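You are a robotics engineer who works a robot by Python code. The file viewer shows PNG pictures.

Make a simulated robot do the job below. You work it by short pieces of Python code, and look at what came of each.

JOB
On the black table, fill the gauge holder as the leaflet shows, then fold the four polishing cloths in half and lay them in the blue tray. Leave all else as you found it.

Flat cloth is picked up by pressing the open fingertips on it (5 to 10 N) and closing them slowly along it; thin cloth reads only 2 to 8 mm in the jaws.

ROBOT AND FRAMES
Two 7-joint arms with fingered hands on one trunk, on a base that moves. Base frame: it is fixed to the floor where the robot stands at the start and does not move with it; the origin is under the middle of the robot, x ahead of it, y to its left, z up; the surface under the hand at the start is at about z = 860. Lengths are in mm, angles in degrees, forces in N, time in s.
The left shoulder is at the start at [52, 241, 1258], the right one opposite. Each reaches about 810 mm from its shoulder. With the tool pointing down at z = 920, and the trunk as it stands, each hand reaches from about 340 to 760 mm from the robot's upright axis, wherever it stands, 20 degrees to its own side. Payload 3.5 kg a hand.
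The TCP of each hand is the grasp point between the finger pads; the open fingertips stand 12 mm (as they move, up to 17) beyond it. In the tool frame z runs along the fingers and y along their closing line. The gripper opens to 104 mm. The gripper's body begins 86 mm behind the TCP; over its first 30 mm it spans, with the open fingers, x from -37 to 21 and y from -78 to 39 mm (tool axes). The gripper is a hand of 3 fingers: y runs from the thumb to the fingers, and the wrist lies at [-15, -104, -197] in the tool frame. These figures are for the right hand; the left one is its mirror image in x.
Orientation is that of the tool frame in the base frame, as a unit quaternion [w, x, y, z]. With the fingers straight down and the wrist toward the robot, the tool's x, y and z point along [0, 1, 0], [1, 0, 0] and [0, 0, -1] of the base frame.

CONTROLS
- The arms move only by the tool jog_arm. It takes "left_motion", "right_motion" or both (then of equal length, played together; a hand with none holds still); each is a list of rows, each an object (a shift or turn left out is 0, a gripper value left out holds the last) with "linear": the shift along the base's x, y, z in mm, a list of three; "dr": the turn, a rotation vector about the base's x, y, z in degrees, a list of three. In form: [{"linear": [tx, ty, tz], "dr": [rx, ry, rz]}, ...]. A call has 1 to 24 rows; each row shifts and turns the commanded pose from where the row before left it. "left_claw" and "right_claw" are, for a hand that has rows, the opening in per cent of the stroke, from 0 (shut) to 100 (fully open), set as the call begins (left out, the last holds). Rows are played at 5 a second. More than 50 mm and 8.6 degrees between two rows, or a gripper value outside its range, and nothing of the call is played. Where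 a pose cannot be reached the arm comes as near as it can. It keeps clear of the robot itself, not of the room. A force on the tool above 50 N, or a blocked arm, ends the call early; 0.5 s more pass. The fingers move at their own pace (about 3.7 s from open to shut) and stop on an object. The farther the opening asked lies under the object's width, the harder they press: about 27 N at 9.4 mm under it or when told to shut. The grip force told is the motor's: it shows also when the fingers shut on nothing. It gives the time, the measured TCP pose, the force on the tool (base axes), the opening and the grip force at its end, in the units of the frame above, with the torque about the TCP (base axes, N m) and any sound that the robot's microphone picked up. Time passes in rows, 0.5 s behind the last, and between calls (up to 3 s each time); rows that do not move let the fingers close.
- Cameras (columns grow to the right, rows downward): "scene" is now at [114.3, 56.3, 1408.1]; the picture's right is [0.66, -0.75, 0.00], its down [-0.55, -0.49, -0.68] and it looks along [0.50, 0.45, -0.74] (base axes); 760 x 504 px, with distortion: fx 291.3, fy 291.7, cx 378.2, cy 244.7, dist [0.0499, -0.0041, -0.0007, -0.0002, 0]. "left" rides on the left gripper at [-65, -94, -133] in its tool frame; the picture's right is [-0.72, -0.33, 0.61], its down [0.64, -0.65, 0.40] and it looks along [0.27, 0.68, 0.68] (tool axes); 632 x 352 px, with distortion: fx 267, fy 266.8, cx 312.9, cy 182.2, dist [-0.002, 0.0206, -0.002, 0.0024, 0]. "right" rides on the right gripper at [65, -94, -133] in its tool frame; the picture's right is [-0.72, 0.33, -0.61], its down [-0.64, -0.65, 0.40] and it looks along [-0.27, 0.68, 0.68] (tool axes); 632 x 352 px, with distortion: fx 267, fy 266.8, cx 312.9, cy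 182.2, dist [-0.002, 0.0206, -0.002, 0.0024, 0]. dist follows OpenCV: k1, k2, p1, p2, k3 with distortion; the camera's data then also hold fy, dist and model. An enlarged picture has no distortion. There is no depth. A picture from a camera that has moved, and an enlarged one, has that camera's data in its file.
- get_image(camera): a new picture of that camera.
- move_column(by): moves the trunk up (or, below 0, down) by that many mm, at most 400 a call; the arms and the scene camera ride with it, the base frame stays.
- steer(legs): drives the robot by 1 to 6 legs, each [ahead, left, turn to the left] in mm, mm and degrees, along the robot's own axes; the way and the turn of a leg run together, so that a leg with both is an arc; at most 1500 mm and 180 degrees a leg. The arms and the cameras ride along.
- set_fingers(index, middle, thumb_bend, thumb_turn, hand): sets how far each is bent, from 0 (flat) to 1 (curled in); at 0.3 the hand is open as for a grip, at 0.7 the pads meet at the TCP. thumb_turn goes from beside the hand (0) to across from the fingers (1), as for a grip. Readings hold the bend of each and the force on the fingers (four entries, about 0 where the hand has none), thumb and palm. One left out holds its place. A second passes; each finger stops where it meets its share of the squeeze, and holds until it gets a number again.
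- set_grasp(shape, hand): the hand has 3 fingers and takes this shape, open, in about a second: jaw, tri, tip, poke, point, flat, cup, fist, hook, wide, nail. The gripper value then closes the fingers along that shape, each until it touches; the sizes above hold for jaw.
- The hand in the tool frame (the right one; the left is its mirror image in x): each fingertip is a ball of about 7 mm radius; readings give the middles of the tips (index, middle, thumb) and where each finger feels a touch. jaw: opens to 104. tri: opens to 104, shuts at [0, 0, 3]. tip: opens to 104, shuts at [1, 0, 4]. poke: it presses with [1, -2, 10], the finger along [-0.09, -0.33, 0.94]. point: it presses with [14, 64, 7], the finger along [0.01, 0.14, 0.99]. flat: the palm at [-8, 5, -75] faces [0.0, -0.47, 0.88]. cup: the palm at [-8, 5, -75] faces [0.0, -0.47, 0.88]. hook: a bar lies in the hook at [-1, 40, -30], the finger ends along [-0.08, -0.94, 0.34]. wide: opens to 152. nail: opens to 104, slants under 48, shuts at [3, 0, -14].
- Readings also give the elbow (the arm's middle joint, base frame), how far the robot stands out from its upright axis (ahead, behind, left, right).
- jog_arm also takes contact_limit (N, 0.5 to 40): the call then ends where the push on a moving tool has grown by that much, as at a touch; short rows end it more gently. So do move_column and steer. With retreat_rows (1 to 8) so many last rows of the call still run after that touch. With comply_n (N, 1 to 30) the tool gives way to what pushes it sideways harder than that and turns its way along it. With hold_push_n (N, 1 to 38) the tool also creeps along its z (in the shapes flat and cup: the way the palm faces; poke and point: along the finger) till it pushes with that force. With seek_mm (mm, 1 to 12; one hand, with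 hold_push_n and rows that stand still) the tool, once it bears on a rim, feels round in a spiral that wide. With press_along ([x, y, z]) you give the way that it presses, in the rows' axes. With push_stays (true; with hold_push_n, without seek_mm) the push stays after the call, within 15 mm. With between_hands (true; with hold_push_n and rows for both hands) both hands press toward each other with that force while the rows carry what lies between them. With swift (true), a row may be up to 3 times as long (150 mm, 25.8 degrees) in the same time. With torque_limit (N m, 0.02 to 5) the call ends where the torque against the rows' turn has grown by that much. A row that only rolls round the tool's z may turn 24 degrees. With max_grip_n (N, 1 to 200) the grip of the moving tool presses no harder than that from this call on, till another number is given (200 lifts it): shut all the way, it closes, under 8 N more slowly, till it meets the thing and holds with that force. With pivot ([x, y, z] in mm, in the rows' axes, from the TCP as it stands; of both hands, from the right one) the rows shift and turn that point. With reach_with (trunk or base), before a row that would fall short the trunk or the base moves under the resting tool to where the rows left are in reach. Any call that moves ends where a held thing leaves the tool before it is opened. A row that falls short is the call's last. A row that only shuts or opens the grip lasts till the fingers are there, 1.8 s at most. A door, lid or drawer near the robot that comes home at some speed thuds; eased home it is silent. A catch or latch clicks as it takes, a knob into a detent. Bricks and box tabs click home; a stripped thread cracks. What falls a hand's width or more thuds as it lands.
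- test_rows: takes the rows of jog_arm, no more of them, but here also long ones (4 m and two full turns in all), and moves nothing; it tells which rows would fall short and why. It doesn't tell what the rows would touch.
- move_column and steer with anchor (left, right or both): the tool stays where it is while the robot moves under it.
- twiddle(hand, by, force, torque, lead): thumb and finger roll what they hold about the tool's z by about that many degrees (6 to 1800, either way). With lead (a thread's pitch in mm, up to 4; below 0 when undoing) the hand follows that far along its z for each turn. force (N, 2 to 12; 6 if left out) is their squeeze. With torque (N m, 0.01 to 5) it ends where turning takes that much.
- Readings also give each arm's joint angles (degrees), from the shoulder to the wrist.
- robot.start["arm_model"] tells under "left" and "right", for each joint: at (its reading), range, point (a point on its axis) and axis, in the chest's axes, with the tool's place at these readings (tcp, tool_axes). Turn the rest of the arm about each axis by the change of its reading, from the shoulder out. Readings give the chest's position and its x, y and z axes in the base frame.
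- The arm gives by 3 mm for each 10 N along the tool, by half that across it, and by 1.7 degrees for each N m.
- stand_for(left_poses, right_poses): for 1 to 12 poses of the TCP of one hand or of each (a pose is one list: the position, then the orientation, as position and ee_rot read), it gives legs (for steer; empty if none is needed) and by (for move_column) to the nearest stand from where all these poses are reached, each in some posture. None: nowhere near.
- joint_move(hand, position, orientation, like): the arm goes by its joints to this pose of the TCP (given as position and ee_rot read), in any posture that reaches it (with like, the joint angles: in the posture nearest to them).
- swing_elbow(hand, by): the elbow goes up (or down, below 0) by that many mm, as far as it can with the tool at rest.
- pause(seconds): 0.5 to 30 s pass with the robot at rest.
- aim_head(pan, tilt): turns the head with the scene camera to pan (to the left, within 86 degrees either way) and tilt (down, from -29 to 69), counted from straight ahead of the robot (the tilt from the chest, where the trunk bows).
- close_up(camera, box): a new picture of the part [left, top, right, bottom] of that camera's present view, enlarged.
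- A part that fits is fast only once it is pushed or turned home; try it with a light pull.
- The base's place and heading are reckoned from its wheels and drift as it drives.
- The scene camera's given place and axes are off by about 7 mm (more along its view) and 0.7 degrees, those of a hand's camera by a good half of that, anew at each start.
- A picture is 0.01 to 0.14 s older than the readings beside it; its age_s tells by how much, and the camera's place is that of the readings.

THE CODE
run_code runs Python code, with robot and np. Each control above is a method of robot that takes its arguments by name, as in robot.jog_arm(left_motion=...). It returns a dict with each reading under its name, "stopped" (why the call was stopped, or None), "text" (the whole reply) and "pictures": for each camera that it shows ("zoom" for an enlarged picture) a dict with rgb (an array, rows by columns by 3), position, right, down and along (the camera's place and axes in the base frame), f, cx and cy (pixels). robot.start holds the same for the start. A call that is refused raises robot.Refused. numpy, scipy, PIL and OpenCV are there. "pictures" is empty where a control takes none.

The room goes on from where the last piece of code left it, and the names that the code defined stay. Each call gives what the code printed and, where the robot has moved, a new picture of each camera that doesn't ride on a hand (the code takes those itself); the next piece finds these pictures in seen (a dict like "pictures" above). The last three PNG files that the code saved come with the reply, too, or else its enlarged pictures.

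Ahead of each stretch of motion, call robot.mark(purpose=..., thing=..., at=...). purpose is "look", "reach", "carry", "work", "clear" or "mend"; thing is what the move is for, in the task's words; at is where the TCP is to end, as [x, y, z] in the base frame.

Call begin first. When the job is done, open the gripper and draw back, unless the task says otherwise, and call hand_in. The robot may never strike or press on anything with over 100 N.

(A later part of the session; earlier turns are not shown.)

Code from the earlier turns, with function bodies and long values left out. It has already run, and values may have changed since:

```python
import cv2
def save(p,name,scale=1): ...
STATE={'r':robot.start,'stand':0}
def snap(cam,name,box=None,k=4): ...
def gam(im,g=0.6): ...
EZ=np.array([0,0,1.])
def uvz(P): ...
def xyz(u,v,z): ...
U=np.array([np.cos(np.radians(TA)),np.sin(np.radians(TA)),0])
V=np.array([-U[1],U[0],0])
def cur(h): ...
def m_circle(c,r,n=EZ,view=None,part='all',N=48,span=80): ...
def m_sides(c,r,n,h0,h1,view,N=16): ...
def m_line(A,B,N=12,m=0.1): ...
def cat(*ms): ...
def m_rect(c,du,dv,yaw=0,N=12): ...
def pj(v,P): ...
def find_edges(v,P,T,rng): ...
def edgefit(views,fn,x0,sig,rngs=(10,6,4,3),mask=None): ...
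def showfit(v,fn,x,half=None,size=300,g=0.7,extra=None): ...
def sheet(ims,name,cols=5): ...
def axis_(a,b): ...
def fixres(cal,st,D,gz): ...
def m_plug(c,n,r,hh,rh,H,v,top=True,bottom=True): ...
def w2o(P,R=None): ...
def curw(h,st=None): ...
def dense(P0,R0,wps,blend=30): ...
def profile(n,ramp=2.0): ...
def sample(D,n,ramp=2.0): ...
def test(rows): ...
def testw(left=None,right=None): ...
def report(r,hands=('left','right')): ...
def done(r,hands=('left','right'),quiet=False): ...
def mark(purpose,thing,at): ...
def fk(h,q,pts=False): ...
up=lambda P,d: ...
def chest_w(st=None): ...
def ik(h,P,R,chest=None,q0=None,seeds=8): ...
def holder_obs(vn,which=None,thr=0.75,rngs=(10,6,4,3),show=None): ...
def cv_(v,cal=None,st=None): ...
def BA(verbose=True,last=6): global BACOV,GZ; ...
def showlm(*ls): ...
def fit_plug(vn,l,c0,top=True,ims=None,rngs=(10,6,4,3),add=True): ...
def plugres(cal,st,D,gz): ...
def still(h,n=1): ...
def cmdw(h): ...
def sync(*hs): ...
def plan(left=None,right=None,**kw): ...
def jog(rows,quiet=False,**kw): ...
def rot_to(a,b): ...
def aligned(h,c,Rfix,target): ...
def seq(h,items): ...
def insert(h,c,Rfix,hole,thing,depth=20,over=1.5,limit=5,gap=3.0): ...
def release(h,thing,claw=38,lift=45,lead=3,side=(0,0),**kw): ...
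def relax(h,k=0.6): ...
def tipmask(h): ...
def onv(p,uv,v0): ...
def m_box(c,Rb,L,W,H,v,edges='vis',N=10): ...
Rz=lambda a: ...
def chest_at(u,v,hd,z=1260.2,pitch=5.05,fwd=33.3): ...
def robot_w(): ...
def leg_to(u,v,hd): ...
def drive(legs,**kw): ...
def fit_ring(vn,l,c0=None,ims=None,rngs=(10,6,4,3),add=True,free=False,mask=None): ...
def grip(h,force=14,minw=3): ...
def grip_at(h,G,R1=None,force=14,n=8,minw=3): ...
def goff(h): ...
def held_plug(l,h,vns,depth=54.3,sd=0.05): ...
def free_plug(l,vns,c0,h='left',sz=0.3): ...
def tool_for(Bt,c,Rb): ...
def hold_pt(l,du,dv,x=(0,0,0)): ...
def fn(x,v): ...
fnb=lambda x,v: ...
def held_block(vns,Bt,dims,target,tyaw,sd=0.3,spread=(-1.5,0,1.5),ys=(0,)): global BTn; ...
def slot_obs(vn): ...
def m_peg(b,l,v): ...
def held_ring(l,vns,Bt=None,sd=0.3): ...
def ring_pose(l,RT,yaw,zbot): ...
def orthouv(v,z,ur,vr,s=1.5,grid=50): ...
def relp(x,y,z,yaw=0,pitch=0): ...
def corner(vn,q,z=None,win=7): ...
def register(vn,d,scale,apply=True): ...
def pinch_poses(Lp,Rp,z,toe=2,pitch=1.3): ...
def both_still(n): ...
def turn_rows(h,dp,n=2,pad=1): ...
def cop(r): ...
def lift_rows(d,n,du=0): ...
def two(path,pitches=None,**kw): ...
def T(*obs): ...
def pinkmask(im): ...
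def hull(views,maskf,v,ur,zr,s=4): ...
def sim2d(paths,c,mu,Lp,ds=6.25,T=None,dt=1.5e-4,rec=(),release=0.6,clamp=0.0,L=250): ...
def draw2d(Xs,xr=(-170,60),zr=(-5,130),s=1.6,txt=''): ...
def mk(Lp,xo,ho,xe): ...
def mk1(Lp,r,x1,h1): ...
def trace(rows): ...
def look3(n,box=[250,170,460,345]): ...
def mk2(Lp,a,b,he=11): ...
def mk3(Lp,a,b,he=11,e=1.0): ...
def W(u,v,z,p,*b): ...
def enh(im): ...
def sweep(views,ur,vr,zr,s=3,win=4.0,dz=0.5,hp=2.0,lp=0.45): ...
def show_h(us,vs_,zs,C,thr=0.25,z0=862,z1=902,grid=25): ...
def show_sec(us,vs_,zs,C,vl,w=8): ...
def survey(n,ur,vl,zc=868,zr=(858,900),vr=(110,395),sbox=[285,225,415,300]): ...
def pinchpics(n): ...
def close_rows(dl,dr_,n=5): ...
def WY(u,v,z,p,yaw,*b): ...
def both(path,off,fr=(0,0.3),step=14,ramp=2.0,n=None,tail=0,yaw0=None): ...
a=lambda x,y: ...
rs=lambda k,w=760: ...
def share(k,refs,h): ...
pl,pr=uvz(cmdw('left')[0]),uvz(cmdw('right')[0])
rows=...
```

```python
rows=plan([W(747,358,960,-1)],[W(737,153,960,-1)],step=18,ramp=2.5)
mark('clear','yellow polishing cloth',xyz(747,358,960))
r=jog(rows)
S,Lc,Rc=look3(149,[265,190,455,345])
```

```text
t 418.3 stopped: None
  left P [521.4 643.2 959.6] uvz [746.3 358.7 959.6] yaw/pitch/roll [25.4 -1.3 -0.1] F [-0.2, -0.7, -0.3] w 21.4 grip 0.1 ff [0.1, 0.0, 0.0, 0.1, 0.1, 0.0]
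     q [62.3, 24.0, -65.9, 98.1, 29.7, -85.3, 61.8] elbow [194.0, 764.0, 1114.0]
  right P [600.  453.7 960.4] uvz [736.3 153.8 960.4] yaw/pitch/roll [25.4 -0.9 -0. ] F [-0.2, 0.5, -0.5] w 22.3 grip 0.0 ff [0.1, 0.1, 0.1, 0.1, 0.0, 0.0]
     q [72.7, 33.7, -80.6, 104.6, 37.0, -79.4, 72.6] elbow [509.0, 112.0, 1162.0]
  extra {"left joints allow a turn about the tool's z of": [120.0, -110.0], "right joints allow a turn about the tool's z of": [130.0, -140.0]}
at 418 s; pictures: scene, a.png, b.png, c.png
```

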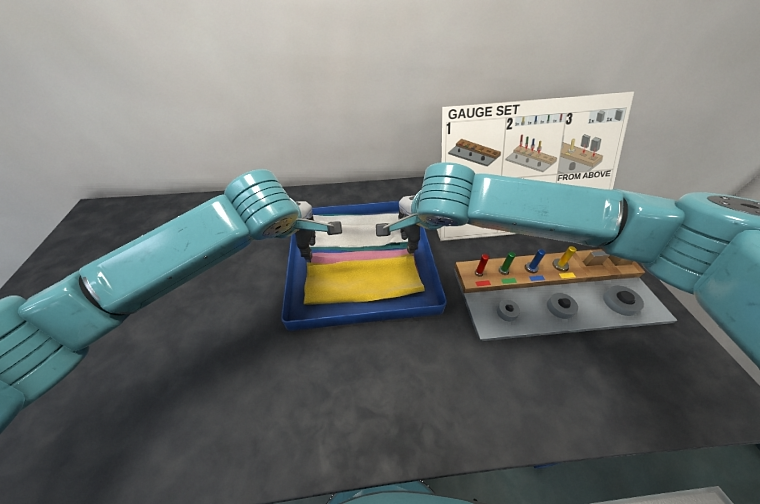

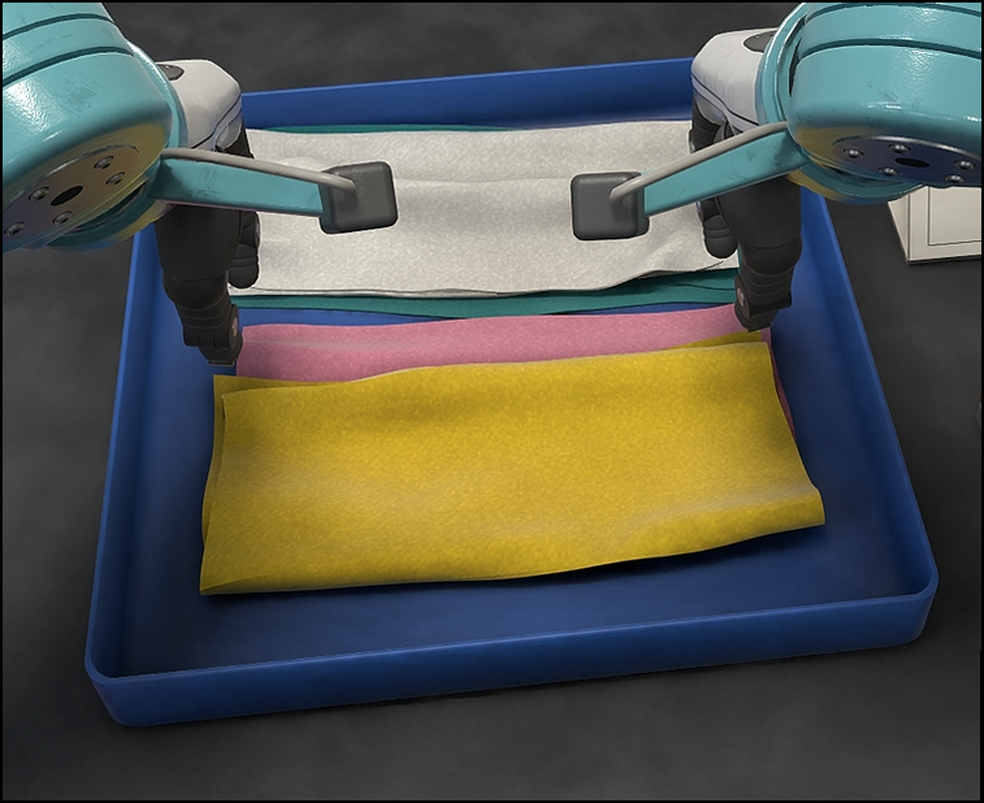

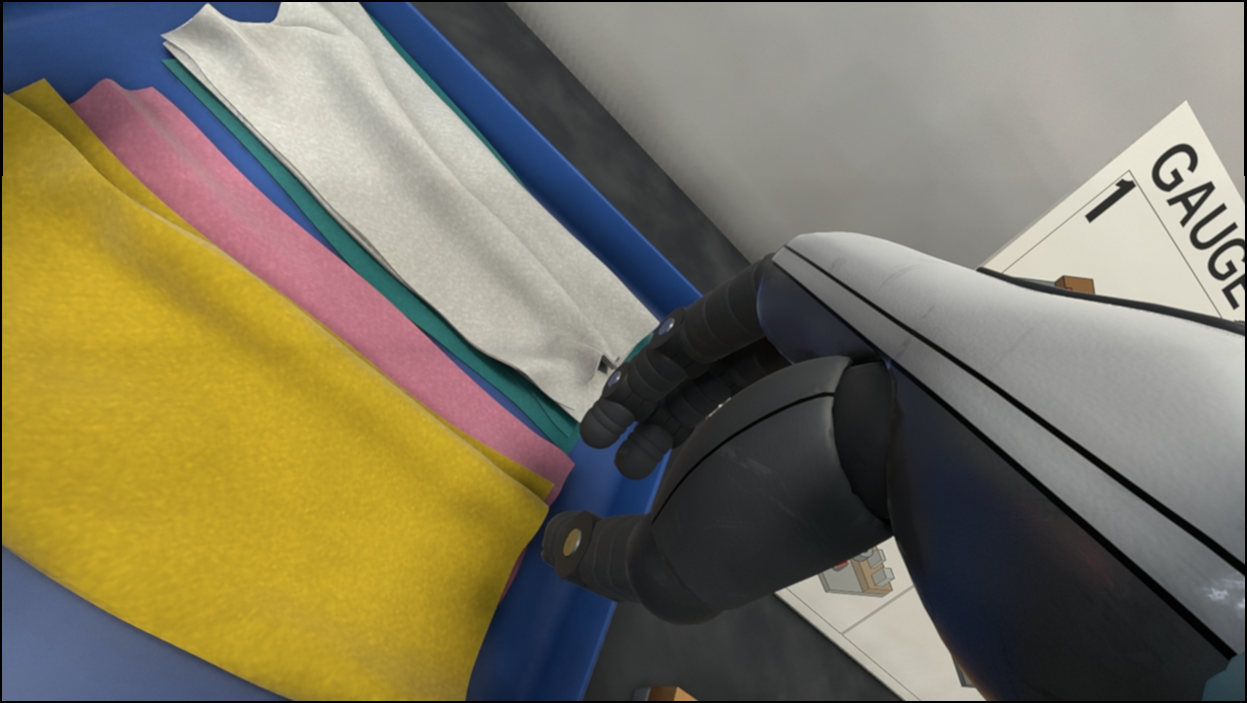

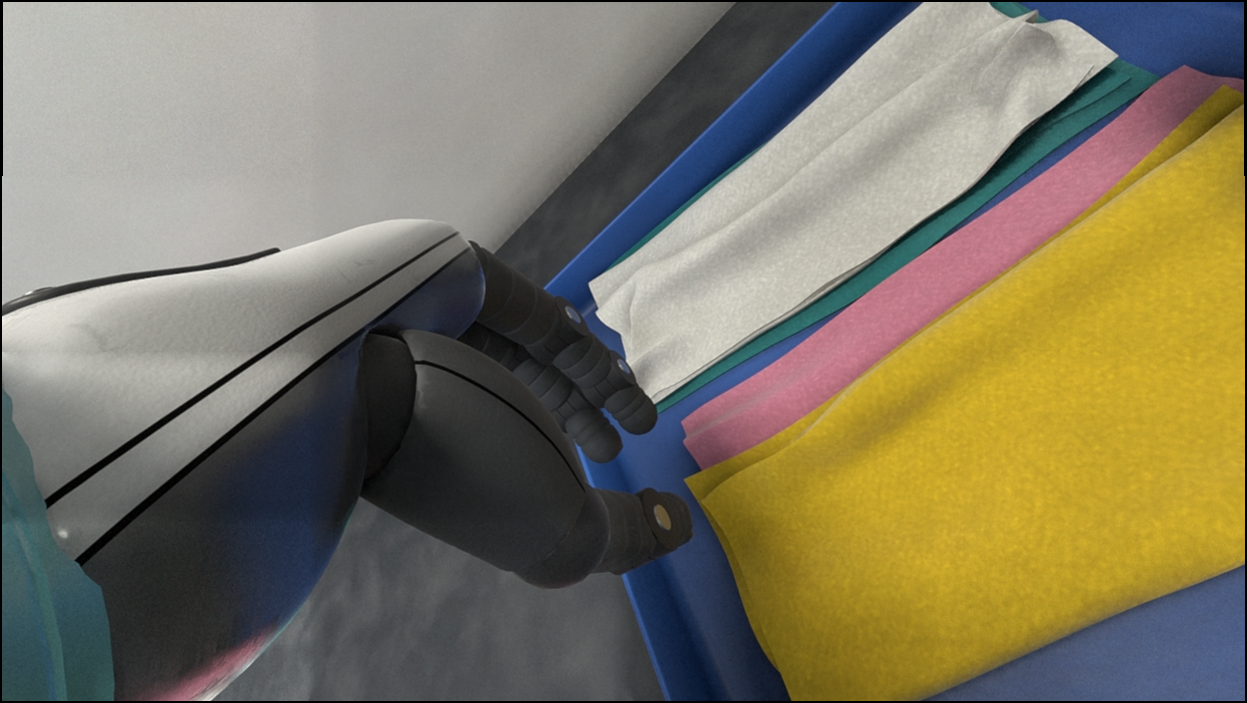

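```python
survey(150,(645,805),[365,335,300,260,225,190,160,142],zc=871,zr=(858,910),sbox=[290,235,440,320])
snap('left','l151',[320,205,410,295],6);snap('right','r151',[215,205,305,295],6)
sheet([gam(cv_('l151')['rgb'],1.1),gam(cv_('r151')['rgb'],1.1)],'c.png',2)
```

```text
at 418 s; pictures: b.png, a.png, c.png
```

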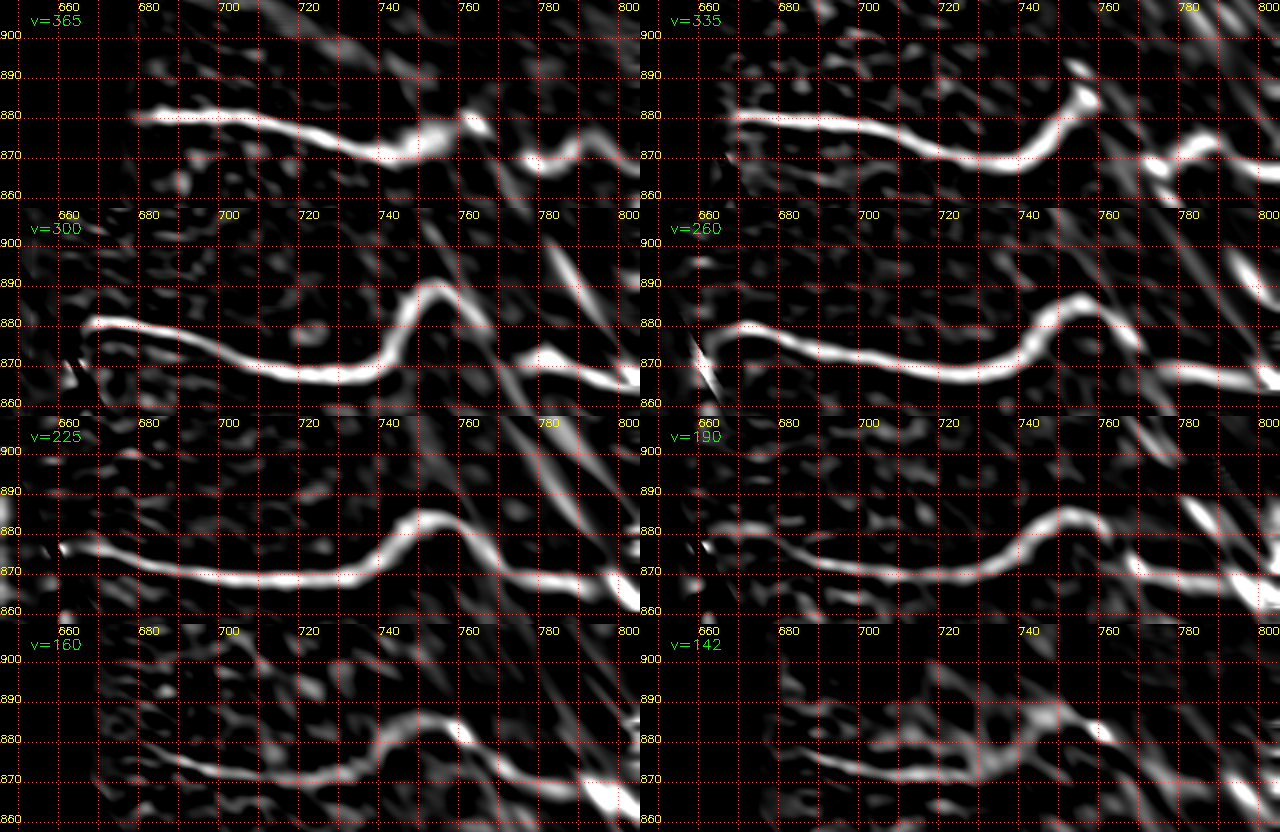

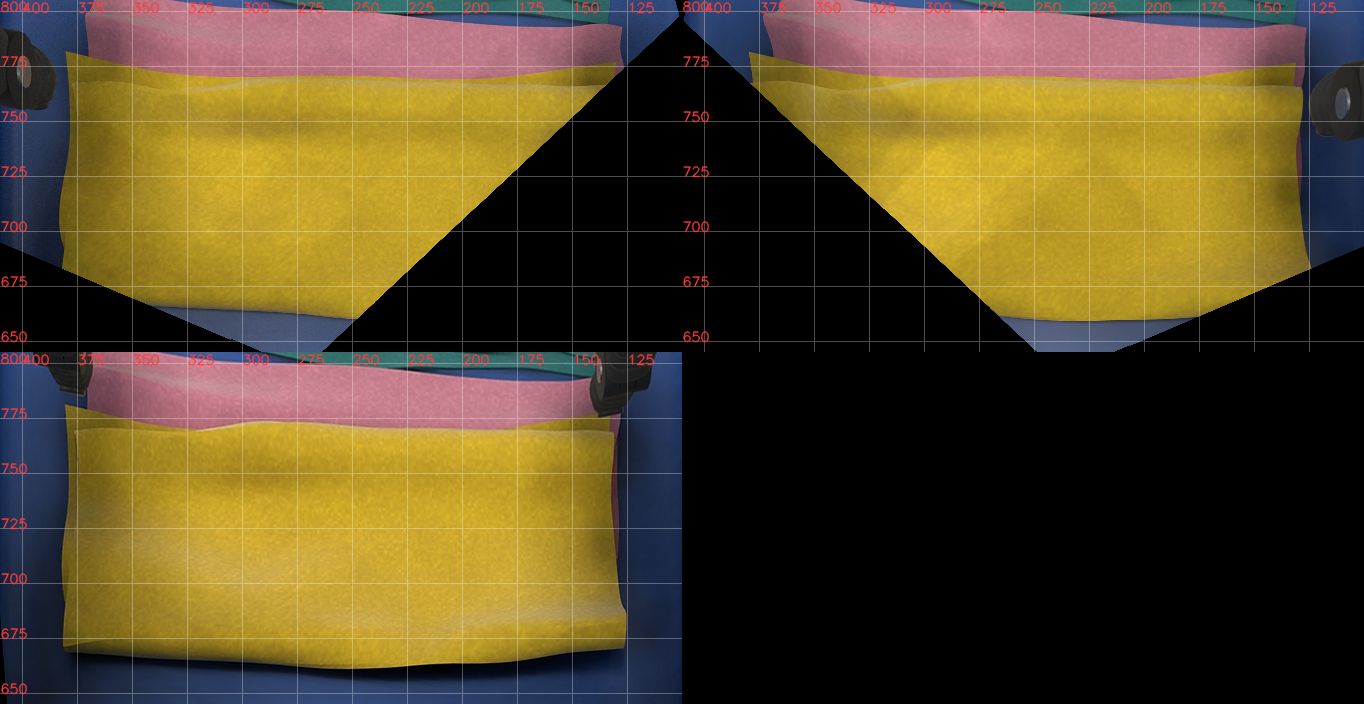

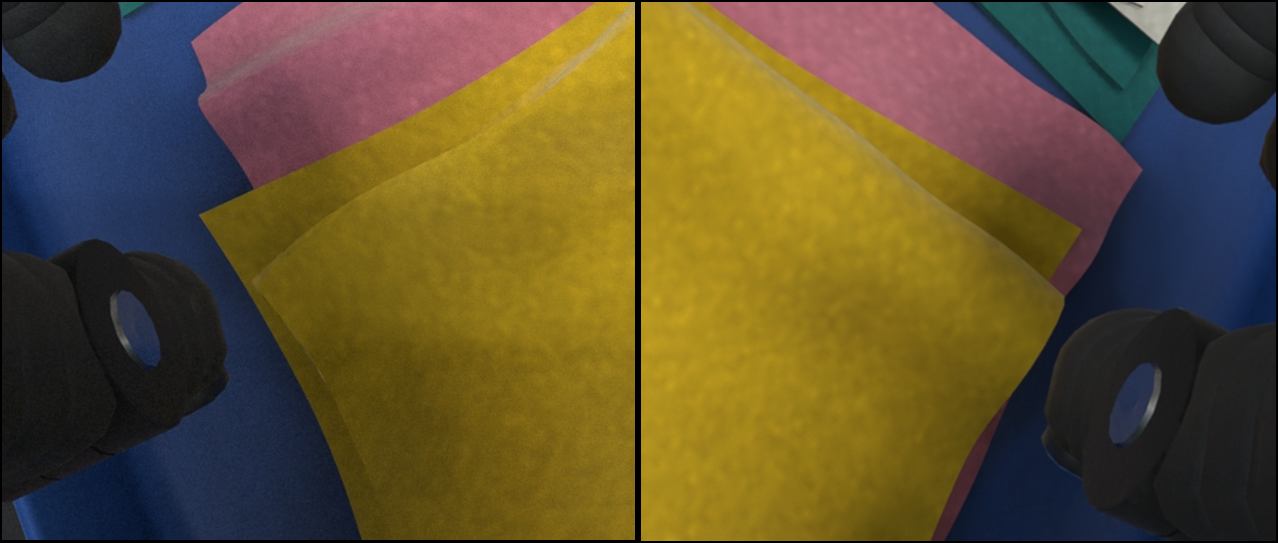

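```python
rows=plan([W(735,385,1025,0,50),W(690,590,1055,0)],[W(722,128,1040,0,50),W(680,-70,1080,0)],step=26,ramp=3)
print(len(rows['left_motion']),test(rows))
mark('clear','yellow polishing cloth',xyz(690,590,1055))
r=jog(rows,left_claw=100,right_claw=100)
snap('left','l152',None,2);snap('right','r152',None,2)
save(cv_('l152'),'a.png',1);save(cv_('r152'),'b.png',1)
```

```text
14 every row is in reach
t 421.6 stopped: None
  left P [ 369.8  828.7 1054.8] uvz [ 688.5  591.2 1054.8] yaw/pitch/roll [25.4 -0.2  0.1] F [-0.1, -0.4, -0.2] w 101.5 grip 0.0 ff [0.0, 0.0, 0.0, 0.1, 0.0, 0.0]
     q [57.3, 67.0, -46.5, 119.6, 55.7, -77.4, 45.1] elbow [6.0, 863.0, 1191.0]
  right P [ 643.7  228.3 1080.2] uvz [ 679.5  -68.7 1080.2] yaw/pitch/roll [25.4 -0.2  0.1] F [0.0, 0.6, -0.4] w 97.7 grip 0.0 ff [0.0, 0.0, 0.0, 0.0, 0.1, 0.0]
     q [76.8, 76.8, -65.7, 122.0, 63.5, -71.7, 47.6] elbow [432.0, -84.0, 1240.0]
  extra {"left joints allow a turn about the tool's z of": [200.0, -130.0], "right joints allow a turn about the tool's z of": [130.0, -200.0]}
at 425 s; pictures: scene, a.png, b.png
```

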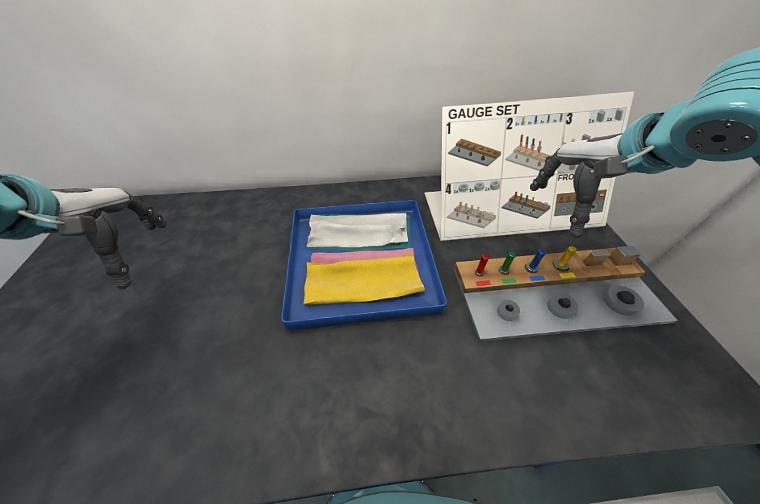

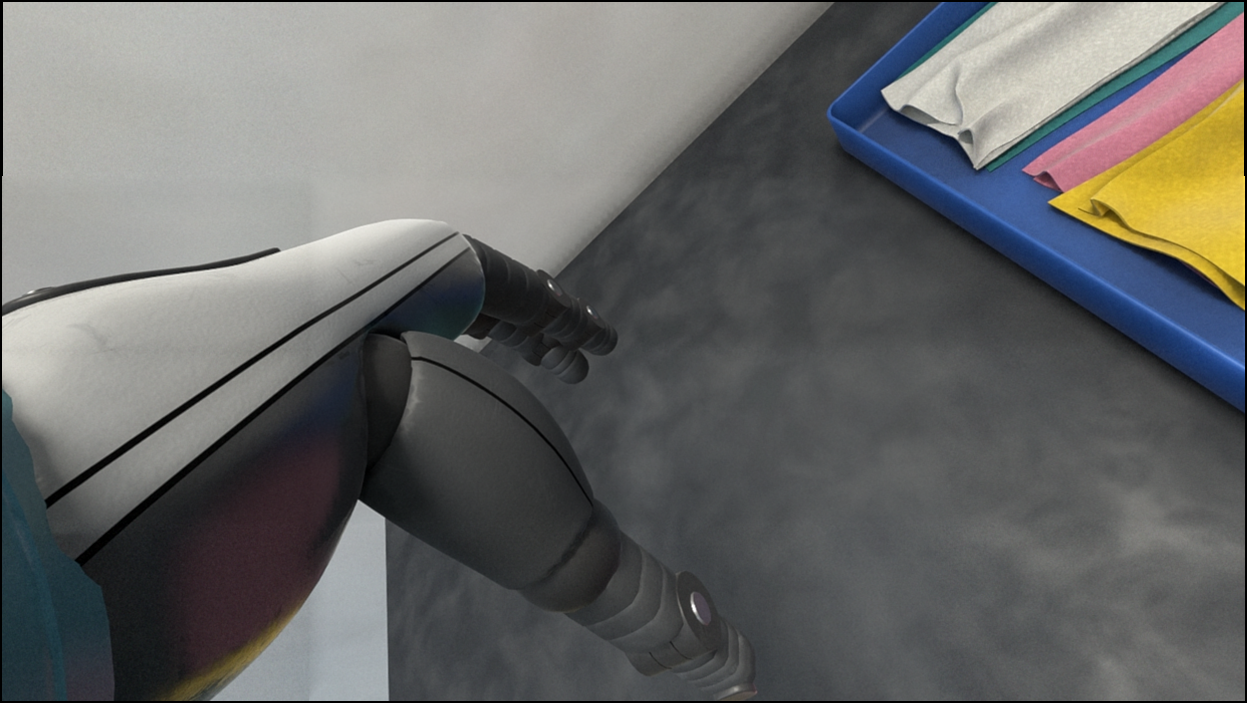

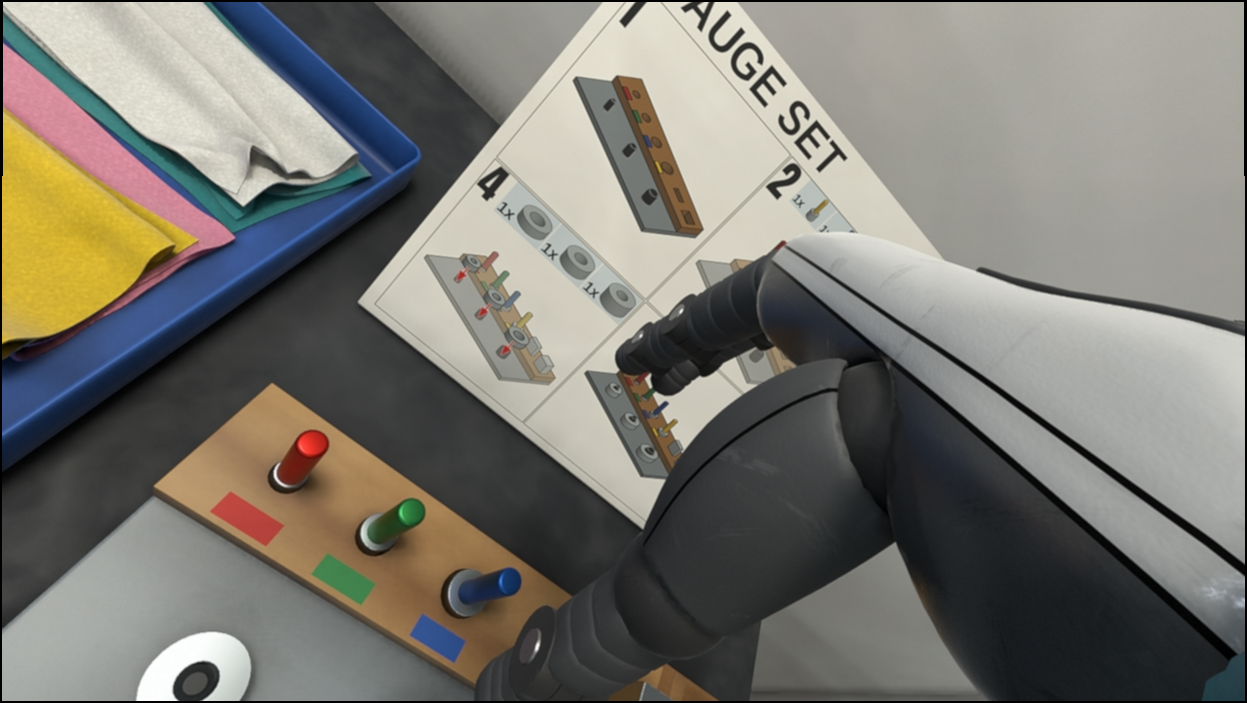

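```python
snap('left','l153',[500,65,632,165],6);snap('right','r153',[0,90,132,190],6)
save(cv_('l153'),'a.png',1.6);save(cv_('r153'),'b.png',1.6)
def side(vn,v,ur=(650,950),zr=(850,910),s=5):
    w=cv_(vn);us=np.arange(ur[0],ur[1],1/s);zs=np.arange(zr[1],zr[0],-1/s);Z_,A=np.meshgrid(zs,us,indexing='ij')
    q=pj(w,A[...,None]*U+v*V+Z_[...,None]*EZ).astype(np.float32);im=cv2.remap(w['rgb'],q[...,0],q[...,1],cv2.INTER_CUBIC)
    for x in np.arange(ur[0],ur[1],10): im[::5,int((x-ur[0])*s)]=(255,255,255);cv2.putText(im,str(x),(int((x-ur[0])*s),12),0,0.4,(255,60,60),1)
    for z in np.arange(zr[0]+10,zr[1],10): im[int((zr[1]-z)*s),::5]=(255,255,255);cv2.putText(im,str(z),(0,int((zr[1]-z)*s)),0,0.4,(255,60,60),1)
    return im
snap('left','l154',[420,0,632,180],6);snap('right','r154',[0,50,212,200],6)
sheet([side('l154',376),side('r154',133)],'c.png',1)
```

```text
at 434 s; pictures: a.png, b.png, c.png
```

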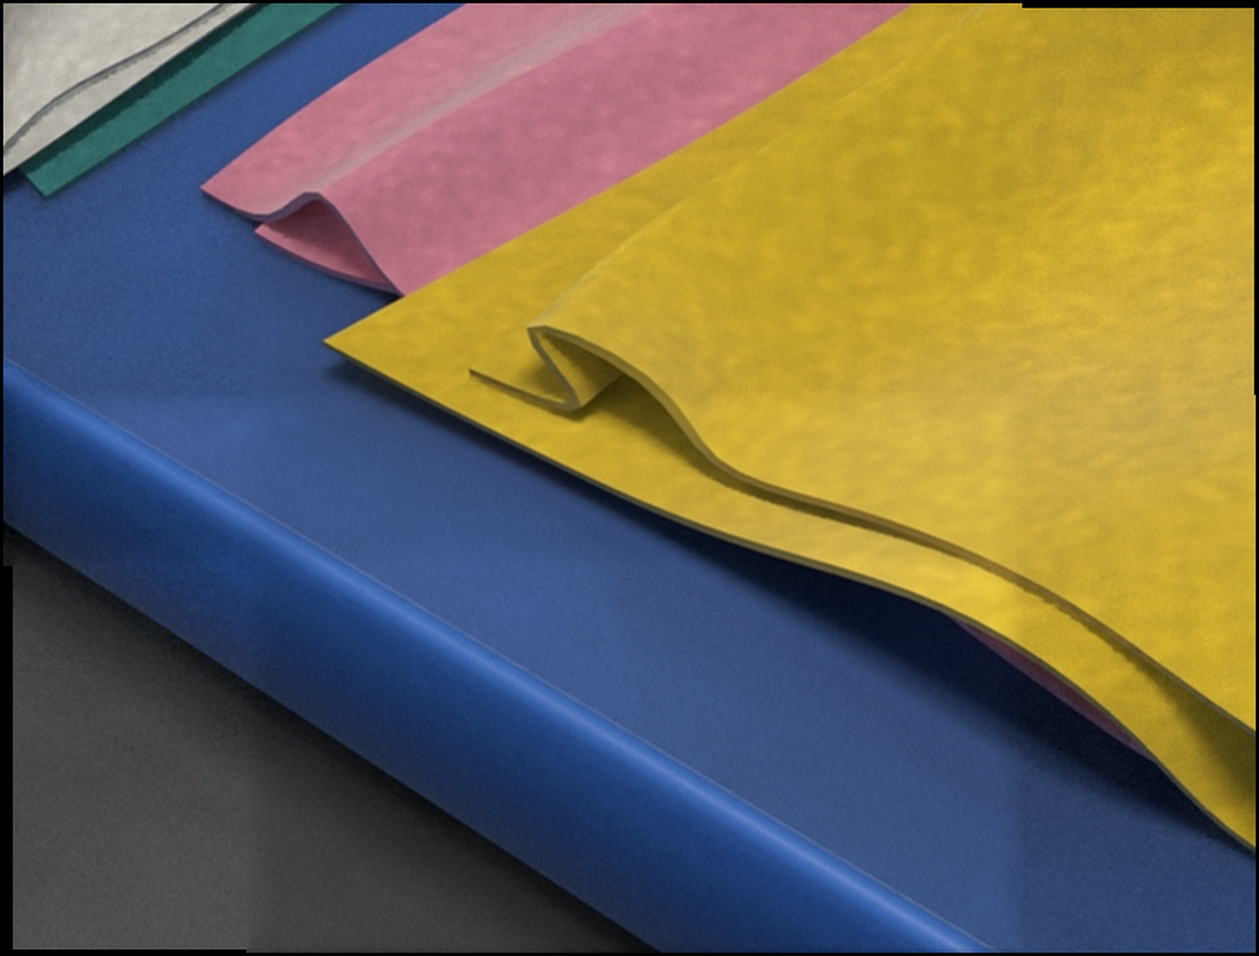

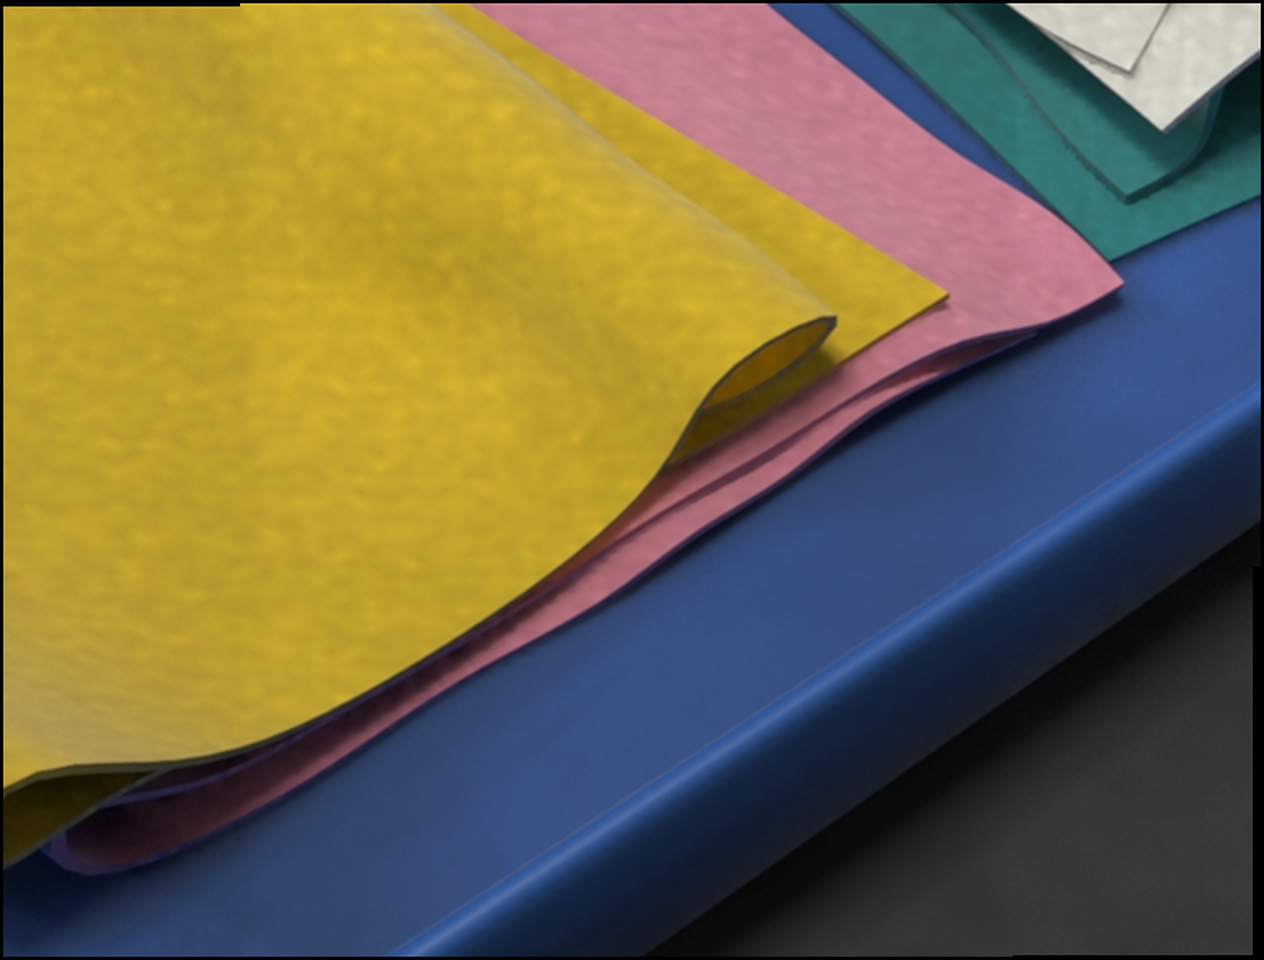

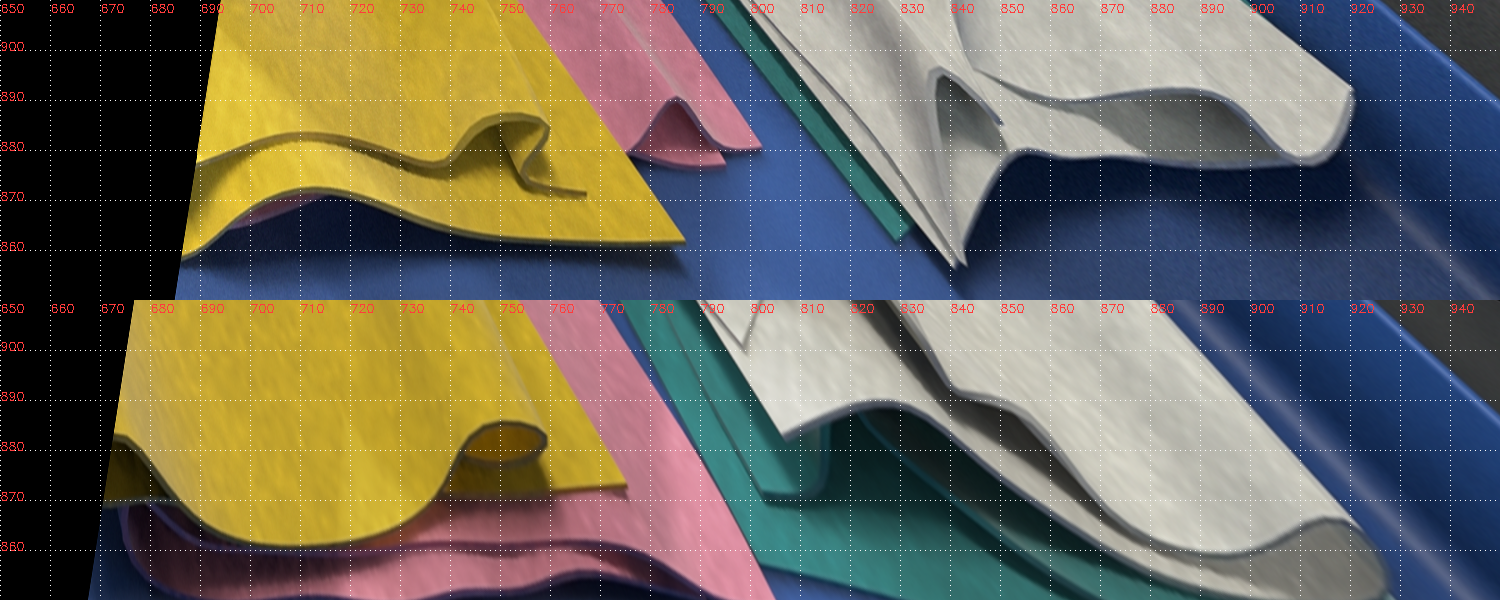

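```python
rows=plan(None,[W(742,150,985,0,70),W(746,153,884,0)],step=26,ramp=3.5)
print(len(rows['right_motion']),test(rows))
mark('mend','yellow polishing cloth',xyz(746,153,884))
rows1=plan(None,[W(742,150,1000,0,70),W(746,153,905,0)],step=26,ramp=3)
r=jog(rows1,right_claw=30,max_grip_n=12)
P_,R_=curw('right');print([uvz(P_+R_@np.array(t)).round(1).tolist() for t in r['right_fingertips']])
snap('right','r155',[180,140,400,330],5);save(cv_('r155'),'a.png',1)
snap('right','r156',[100,100,400,352],4);snap('scene','s156',[370,235,440,305],6)
SW=sweep([cv_('r156'),cv_('s156')],(700,800),(125,215),(860,900),win=3,hp=1.2,lp=0.35)
sheet(show_sec(*SW,[200,185,170,160,150,140],w=4),'b.png',3)
```

```text
17 every row is in reach
t 439.8 stopped: None
  right P [608.9 457.7 905. ] uvz [746.1 153.6 905. ] yaw/pitch/roll [25.4 -0.3 -0. ] F [-0.2, -0.1, 0.1] w 31.9 grip 0.1 ff [0.1, 0.0, 0.0, 0.0, 0.0, 0.1]
     q [67.5, 31.8, -82.9, 98.0, 30.7, -72.4, 73.2] elbow [500.0, 118.0, 1136.0]
  extra {"right joints allow a turn about the tool's z of": [110.0, -120.0]}
[[767.7, 159.9, 900.9], [769.0, 142.4, 901.2], [723.2, 153.5, 901.8]]
at 440 s; pictures: scene, a.png, b.png
```

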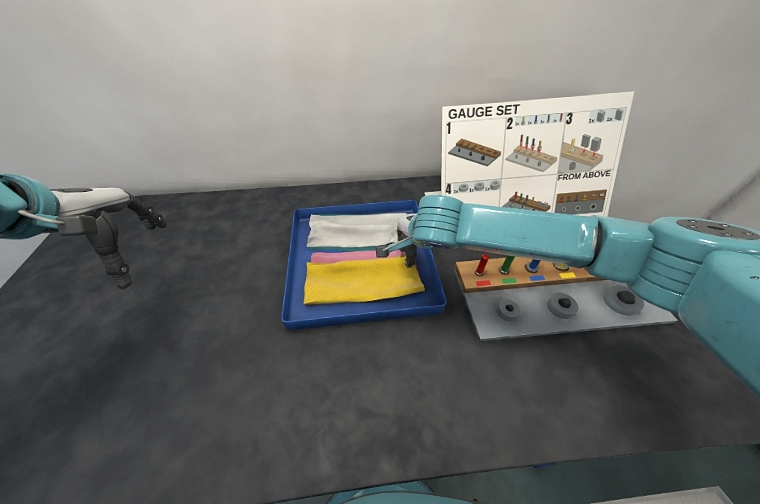

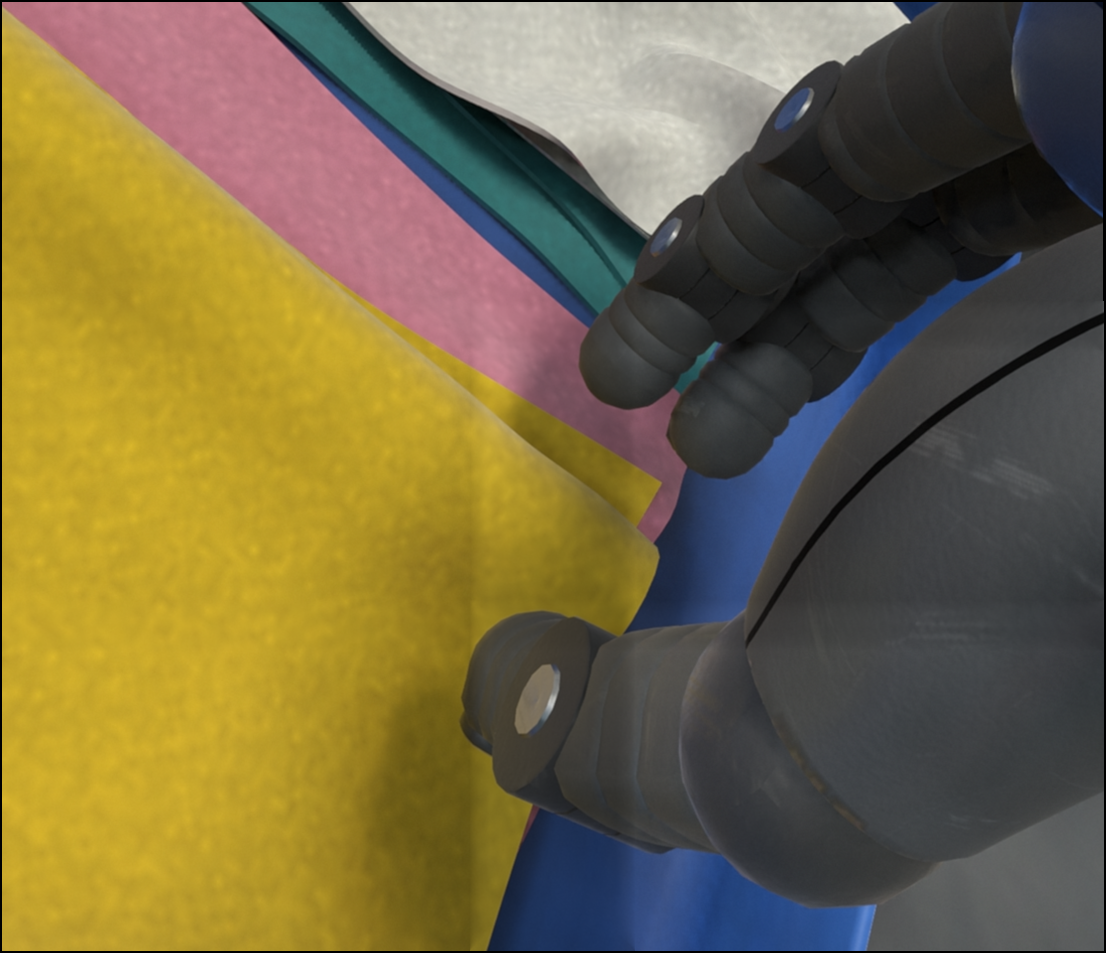

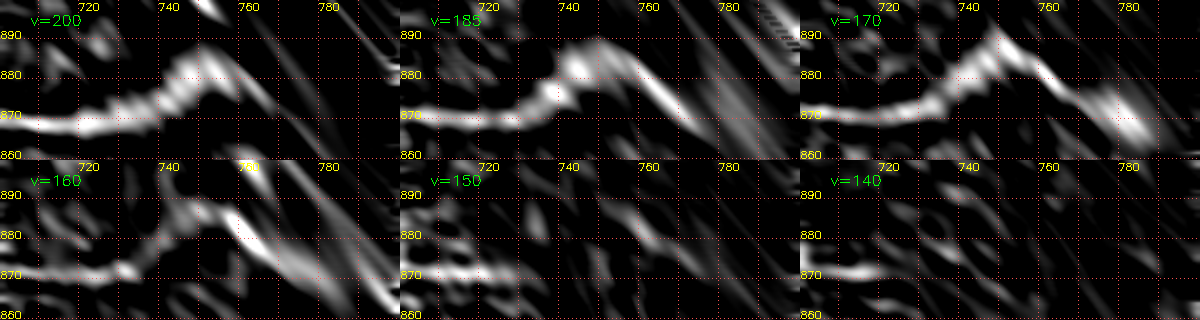

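```python
r=jog(plan(None,[W(746,153.5,884.5,0)],step=9,ramp=1.5))
snap('right','r157',[180,140,400,330],4)
r=jog(still('right',6),right_claw=0,max_grip_n=12)
print(r['right_fingertips'])
snap('right','r158',[180,140,400,330],4)
sheet([cv_('r157')['rgb'],cv_('r158')['rgb']],'a.png',2)
```

```text
t 440.9 stopped: None
  right P [608.8 458.5 884.1] uvz [746.3 154.3 884.1] yaw/pitch/roll [25.4 -0.3 -0. ] F [0.0, -0.3, -0.1] w 31.9 grip 0.2 ff [0.1, 0.0, 0.1, 0.1, 0.0, 0.1]
     q [65.4, 30.9, -83.5, 95.5, 28.5, -70.1, 73.7] elbow [495.0, 120.0, 1126.0]
  extra {"right joints allow a turn about the tool's z of": [110.0, -120.0]}
t 443.9 stopped: None
  right P [608.7 458.6 884.4] uvz [746.3 154.5 884.4] yaw/pitch/roll [25.4 -0.2  0.1] F [-0.2, -0.2, -0.1] w 0.0 grip 11.9 ff [0.0, 0.0, 0.0, 0.1, 0.0, 0.0]
     q [65.4, 30.9, -83.5, 95.5, 28.5, -70.1, 73.7] elbow [495.0, 120.0, 1126.0]
  extra {'left_mean force': [-0.42, -0.13, 0.13], 'right_mean force': [-0.2, -0.12, -0.01], "right joints allow a turn about the tool's z of": [110.0, -120.0]}
[[2.5, 2.5, 4.1], [-10.6, 0.6, 4.4], [-1.6, -10.3, 4.3]]
at 444 s; pictures: scene, a.png
```

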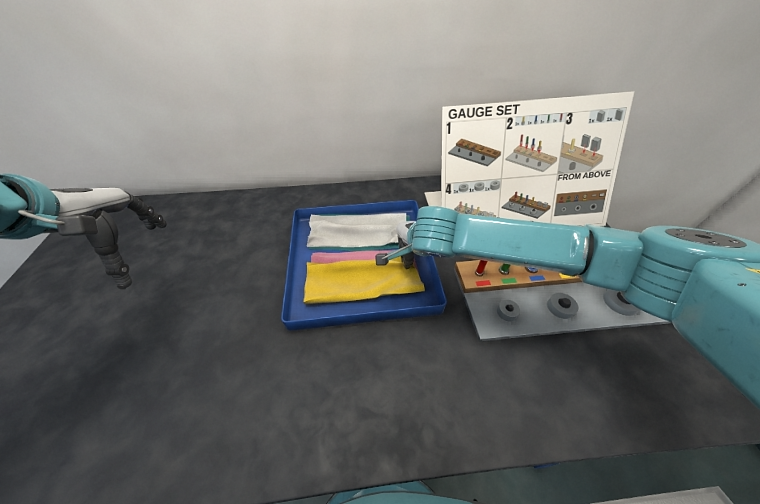

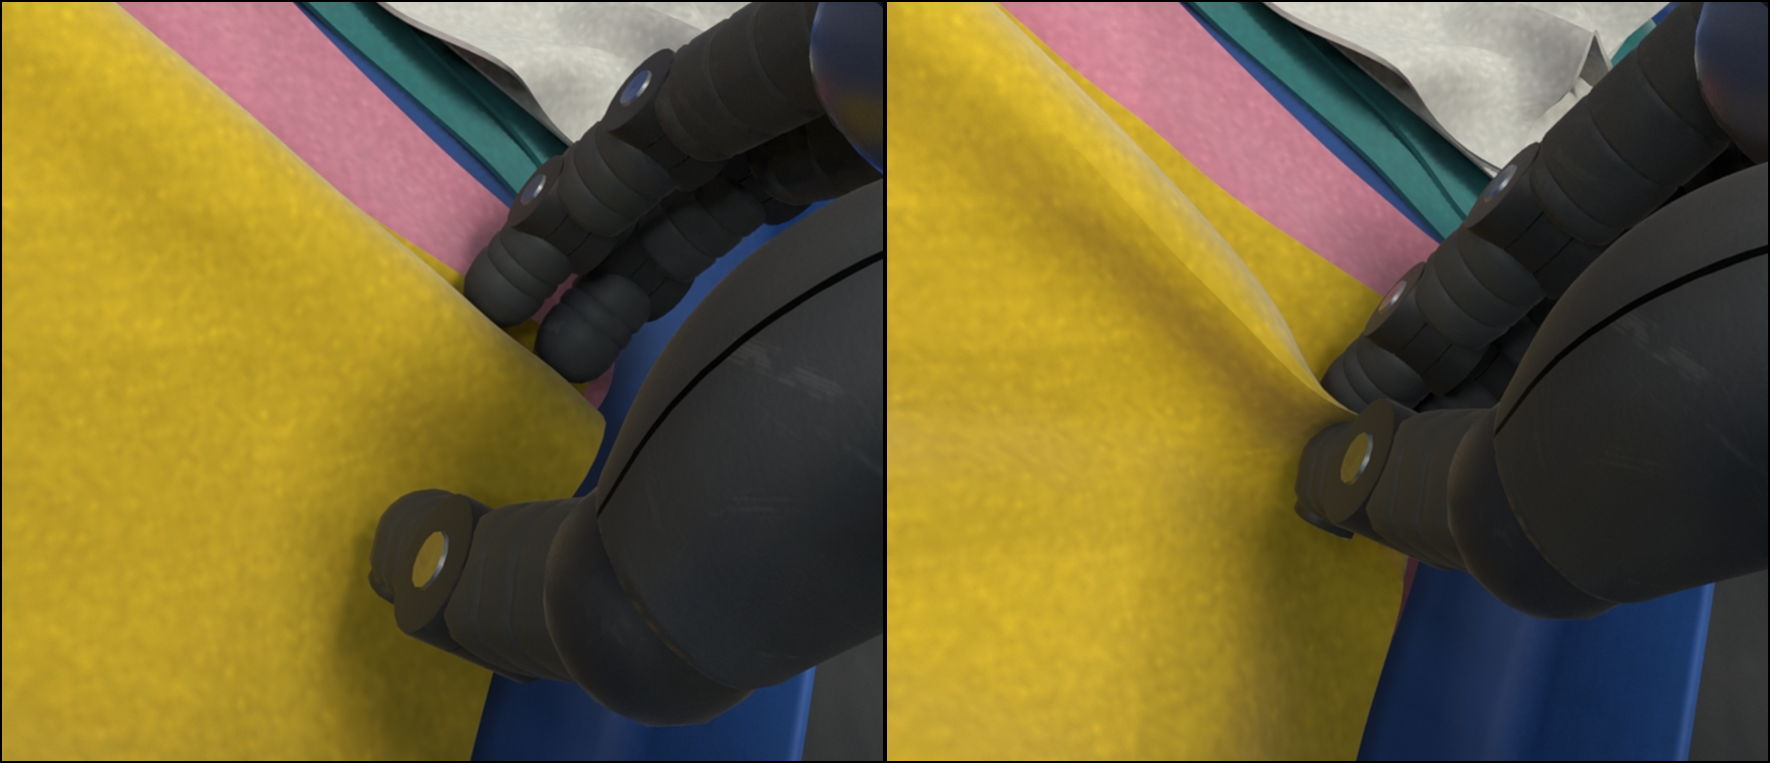

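```python
mark('mend','yellow polishing cloth',xyz(717,154,887))
r=jog(plan(None,[W(743,154,910,4)],step=9,ramp=1.5))
snap('right','r159',[140,100,400,330],4)
r=jog(plan(None,[W(738,154,899,5,5),W(724,154,890,5,5),W(714,154,887,4)],step=7,ramp=1.5))
snap('right','r160',[140,100,400,330],4)
sheet([cv_('r159')['rgb'],cv_('r160')['rgb']],'a.png',2)
snap('scene','s160',[290,235,440,320],6);save(cv_('s160'),'b.png',1.2)
```

```text
t 445.1 stopped: None
  right P [605.  457.6 910.6] uvz [742.5 155.2 910.6] yaw/pitch/roll [25.4  3.9 -0.1] F [-0.6, 0.3, -0.4] w 0.0 grip 11.9 ff [0.1, 0.0, 0.0, 0.0, 0.0, 0.0]
     q [65.9, 32.8, -82.7, 101.9, 24.7, -73.7, 76.2] elbow [497.0, 111.0, 1131.0]
  extra {"right joints allow a turn about the tool's z of": [130.0, -140.0]}
t 446.9 stopped: None
  right P [578.9 445.1 887.3] uvz [713.6 155.  887.3] yaw/pitch/roll [25.2  3.9  0.2] F [-0.2, 0.6, 0.7] w 0.0 grip 11.7 ff [0.1, 0.0, 0.0, 0.0, 0.1, 0.1]
     q [62.8, 34.4, -85.4, 106.2, 20.1, -74.4, 81.0] elbow [490.0, 100.0, 1119.0]
  extra {"right joints allow a turn about the tool's z of": [130.0, -60.0]}
at 447 s; pictures: scene, b.png
```

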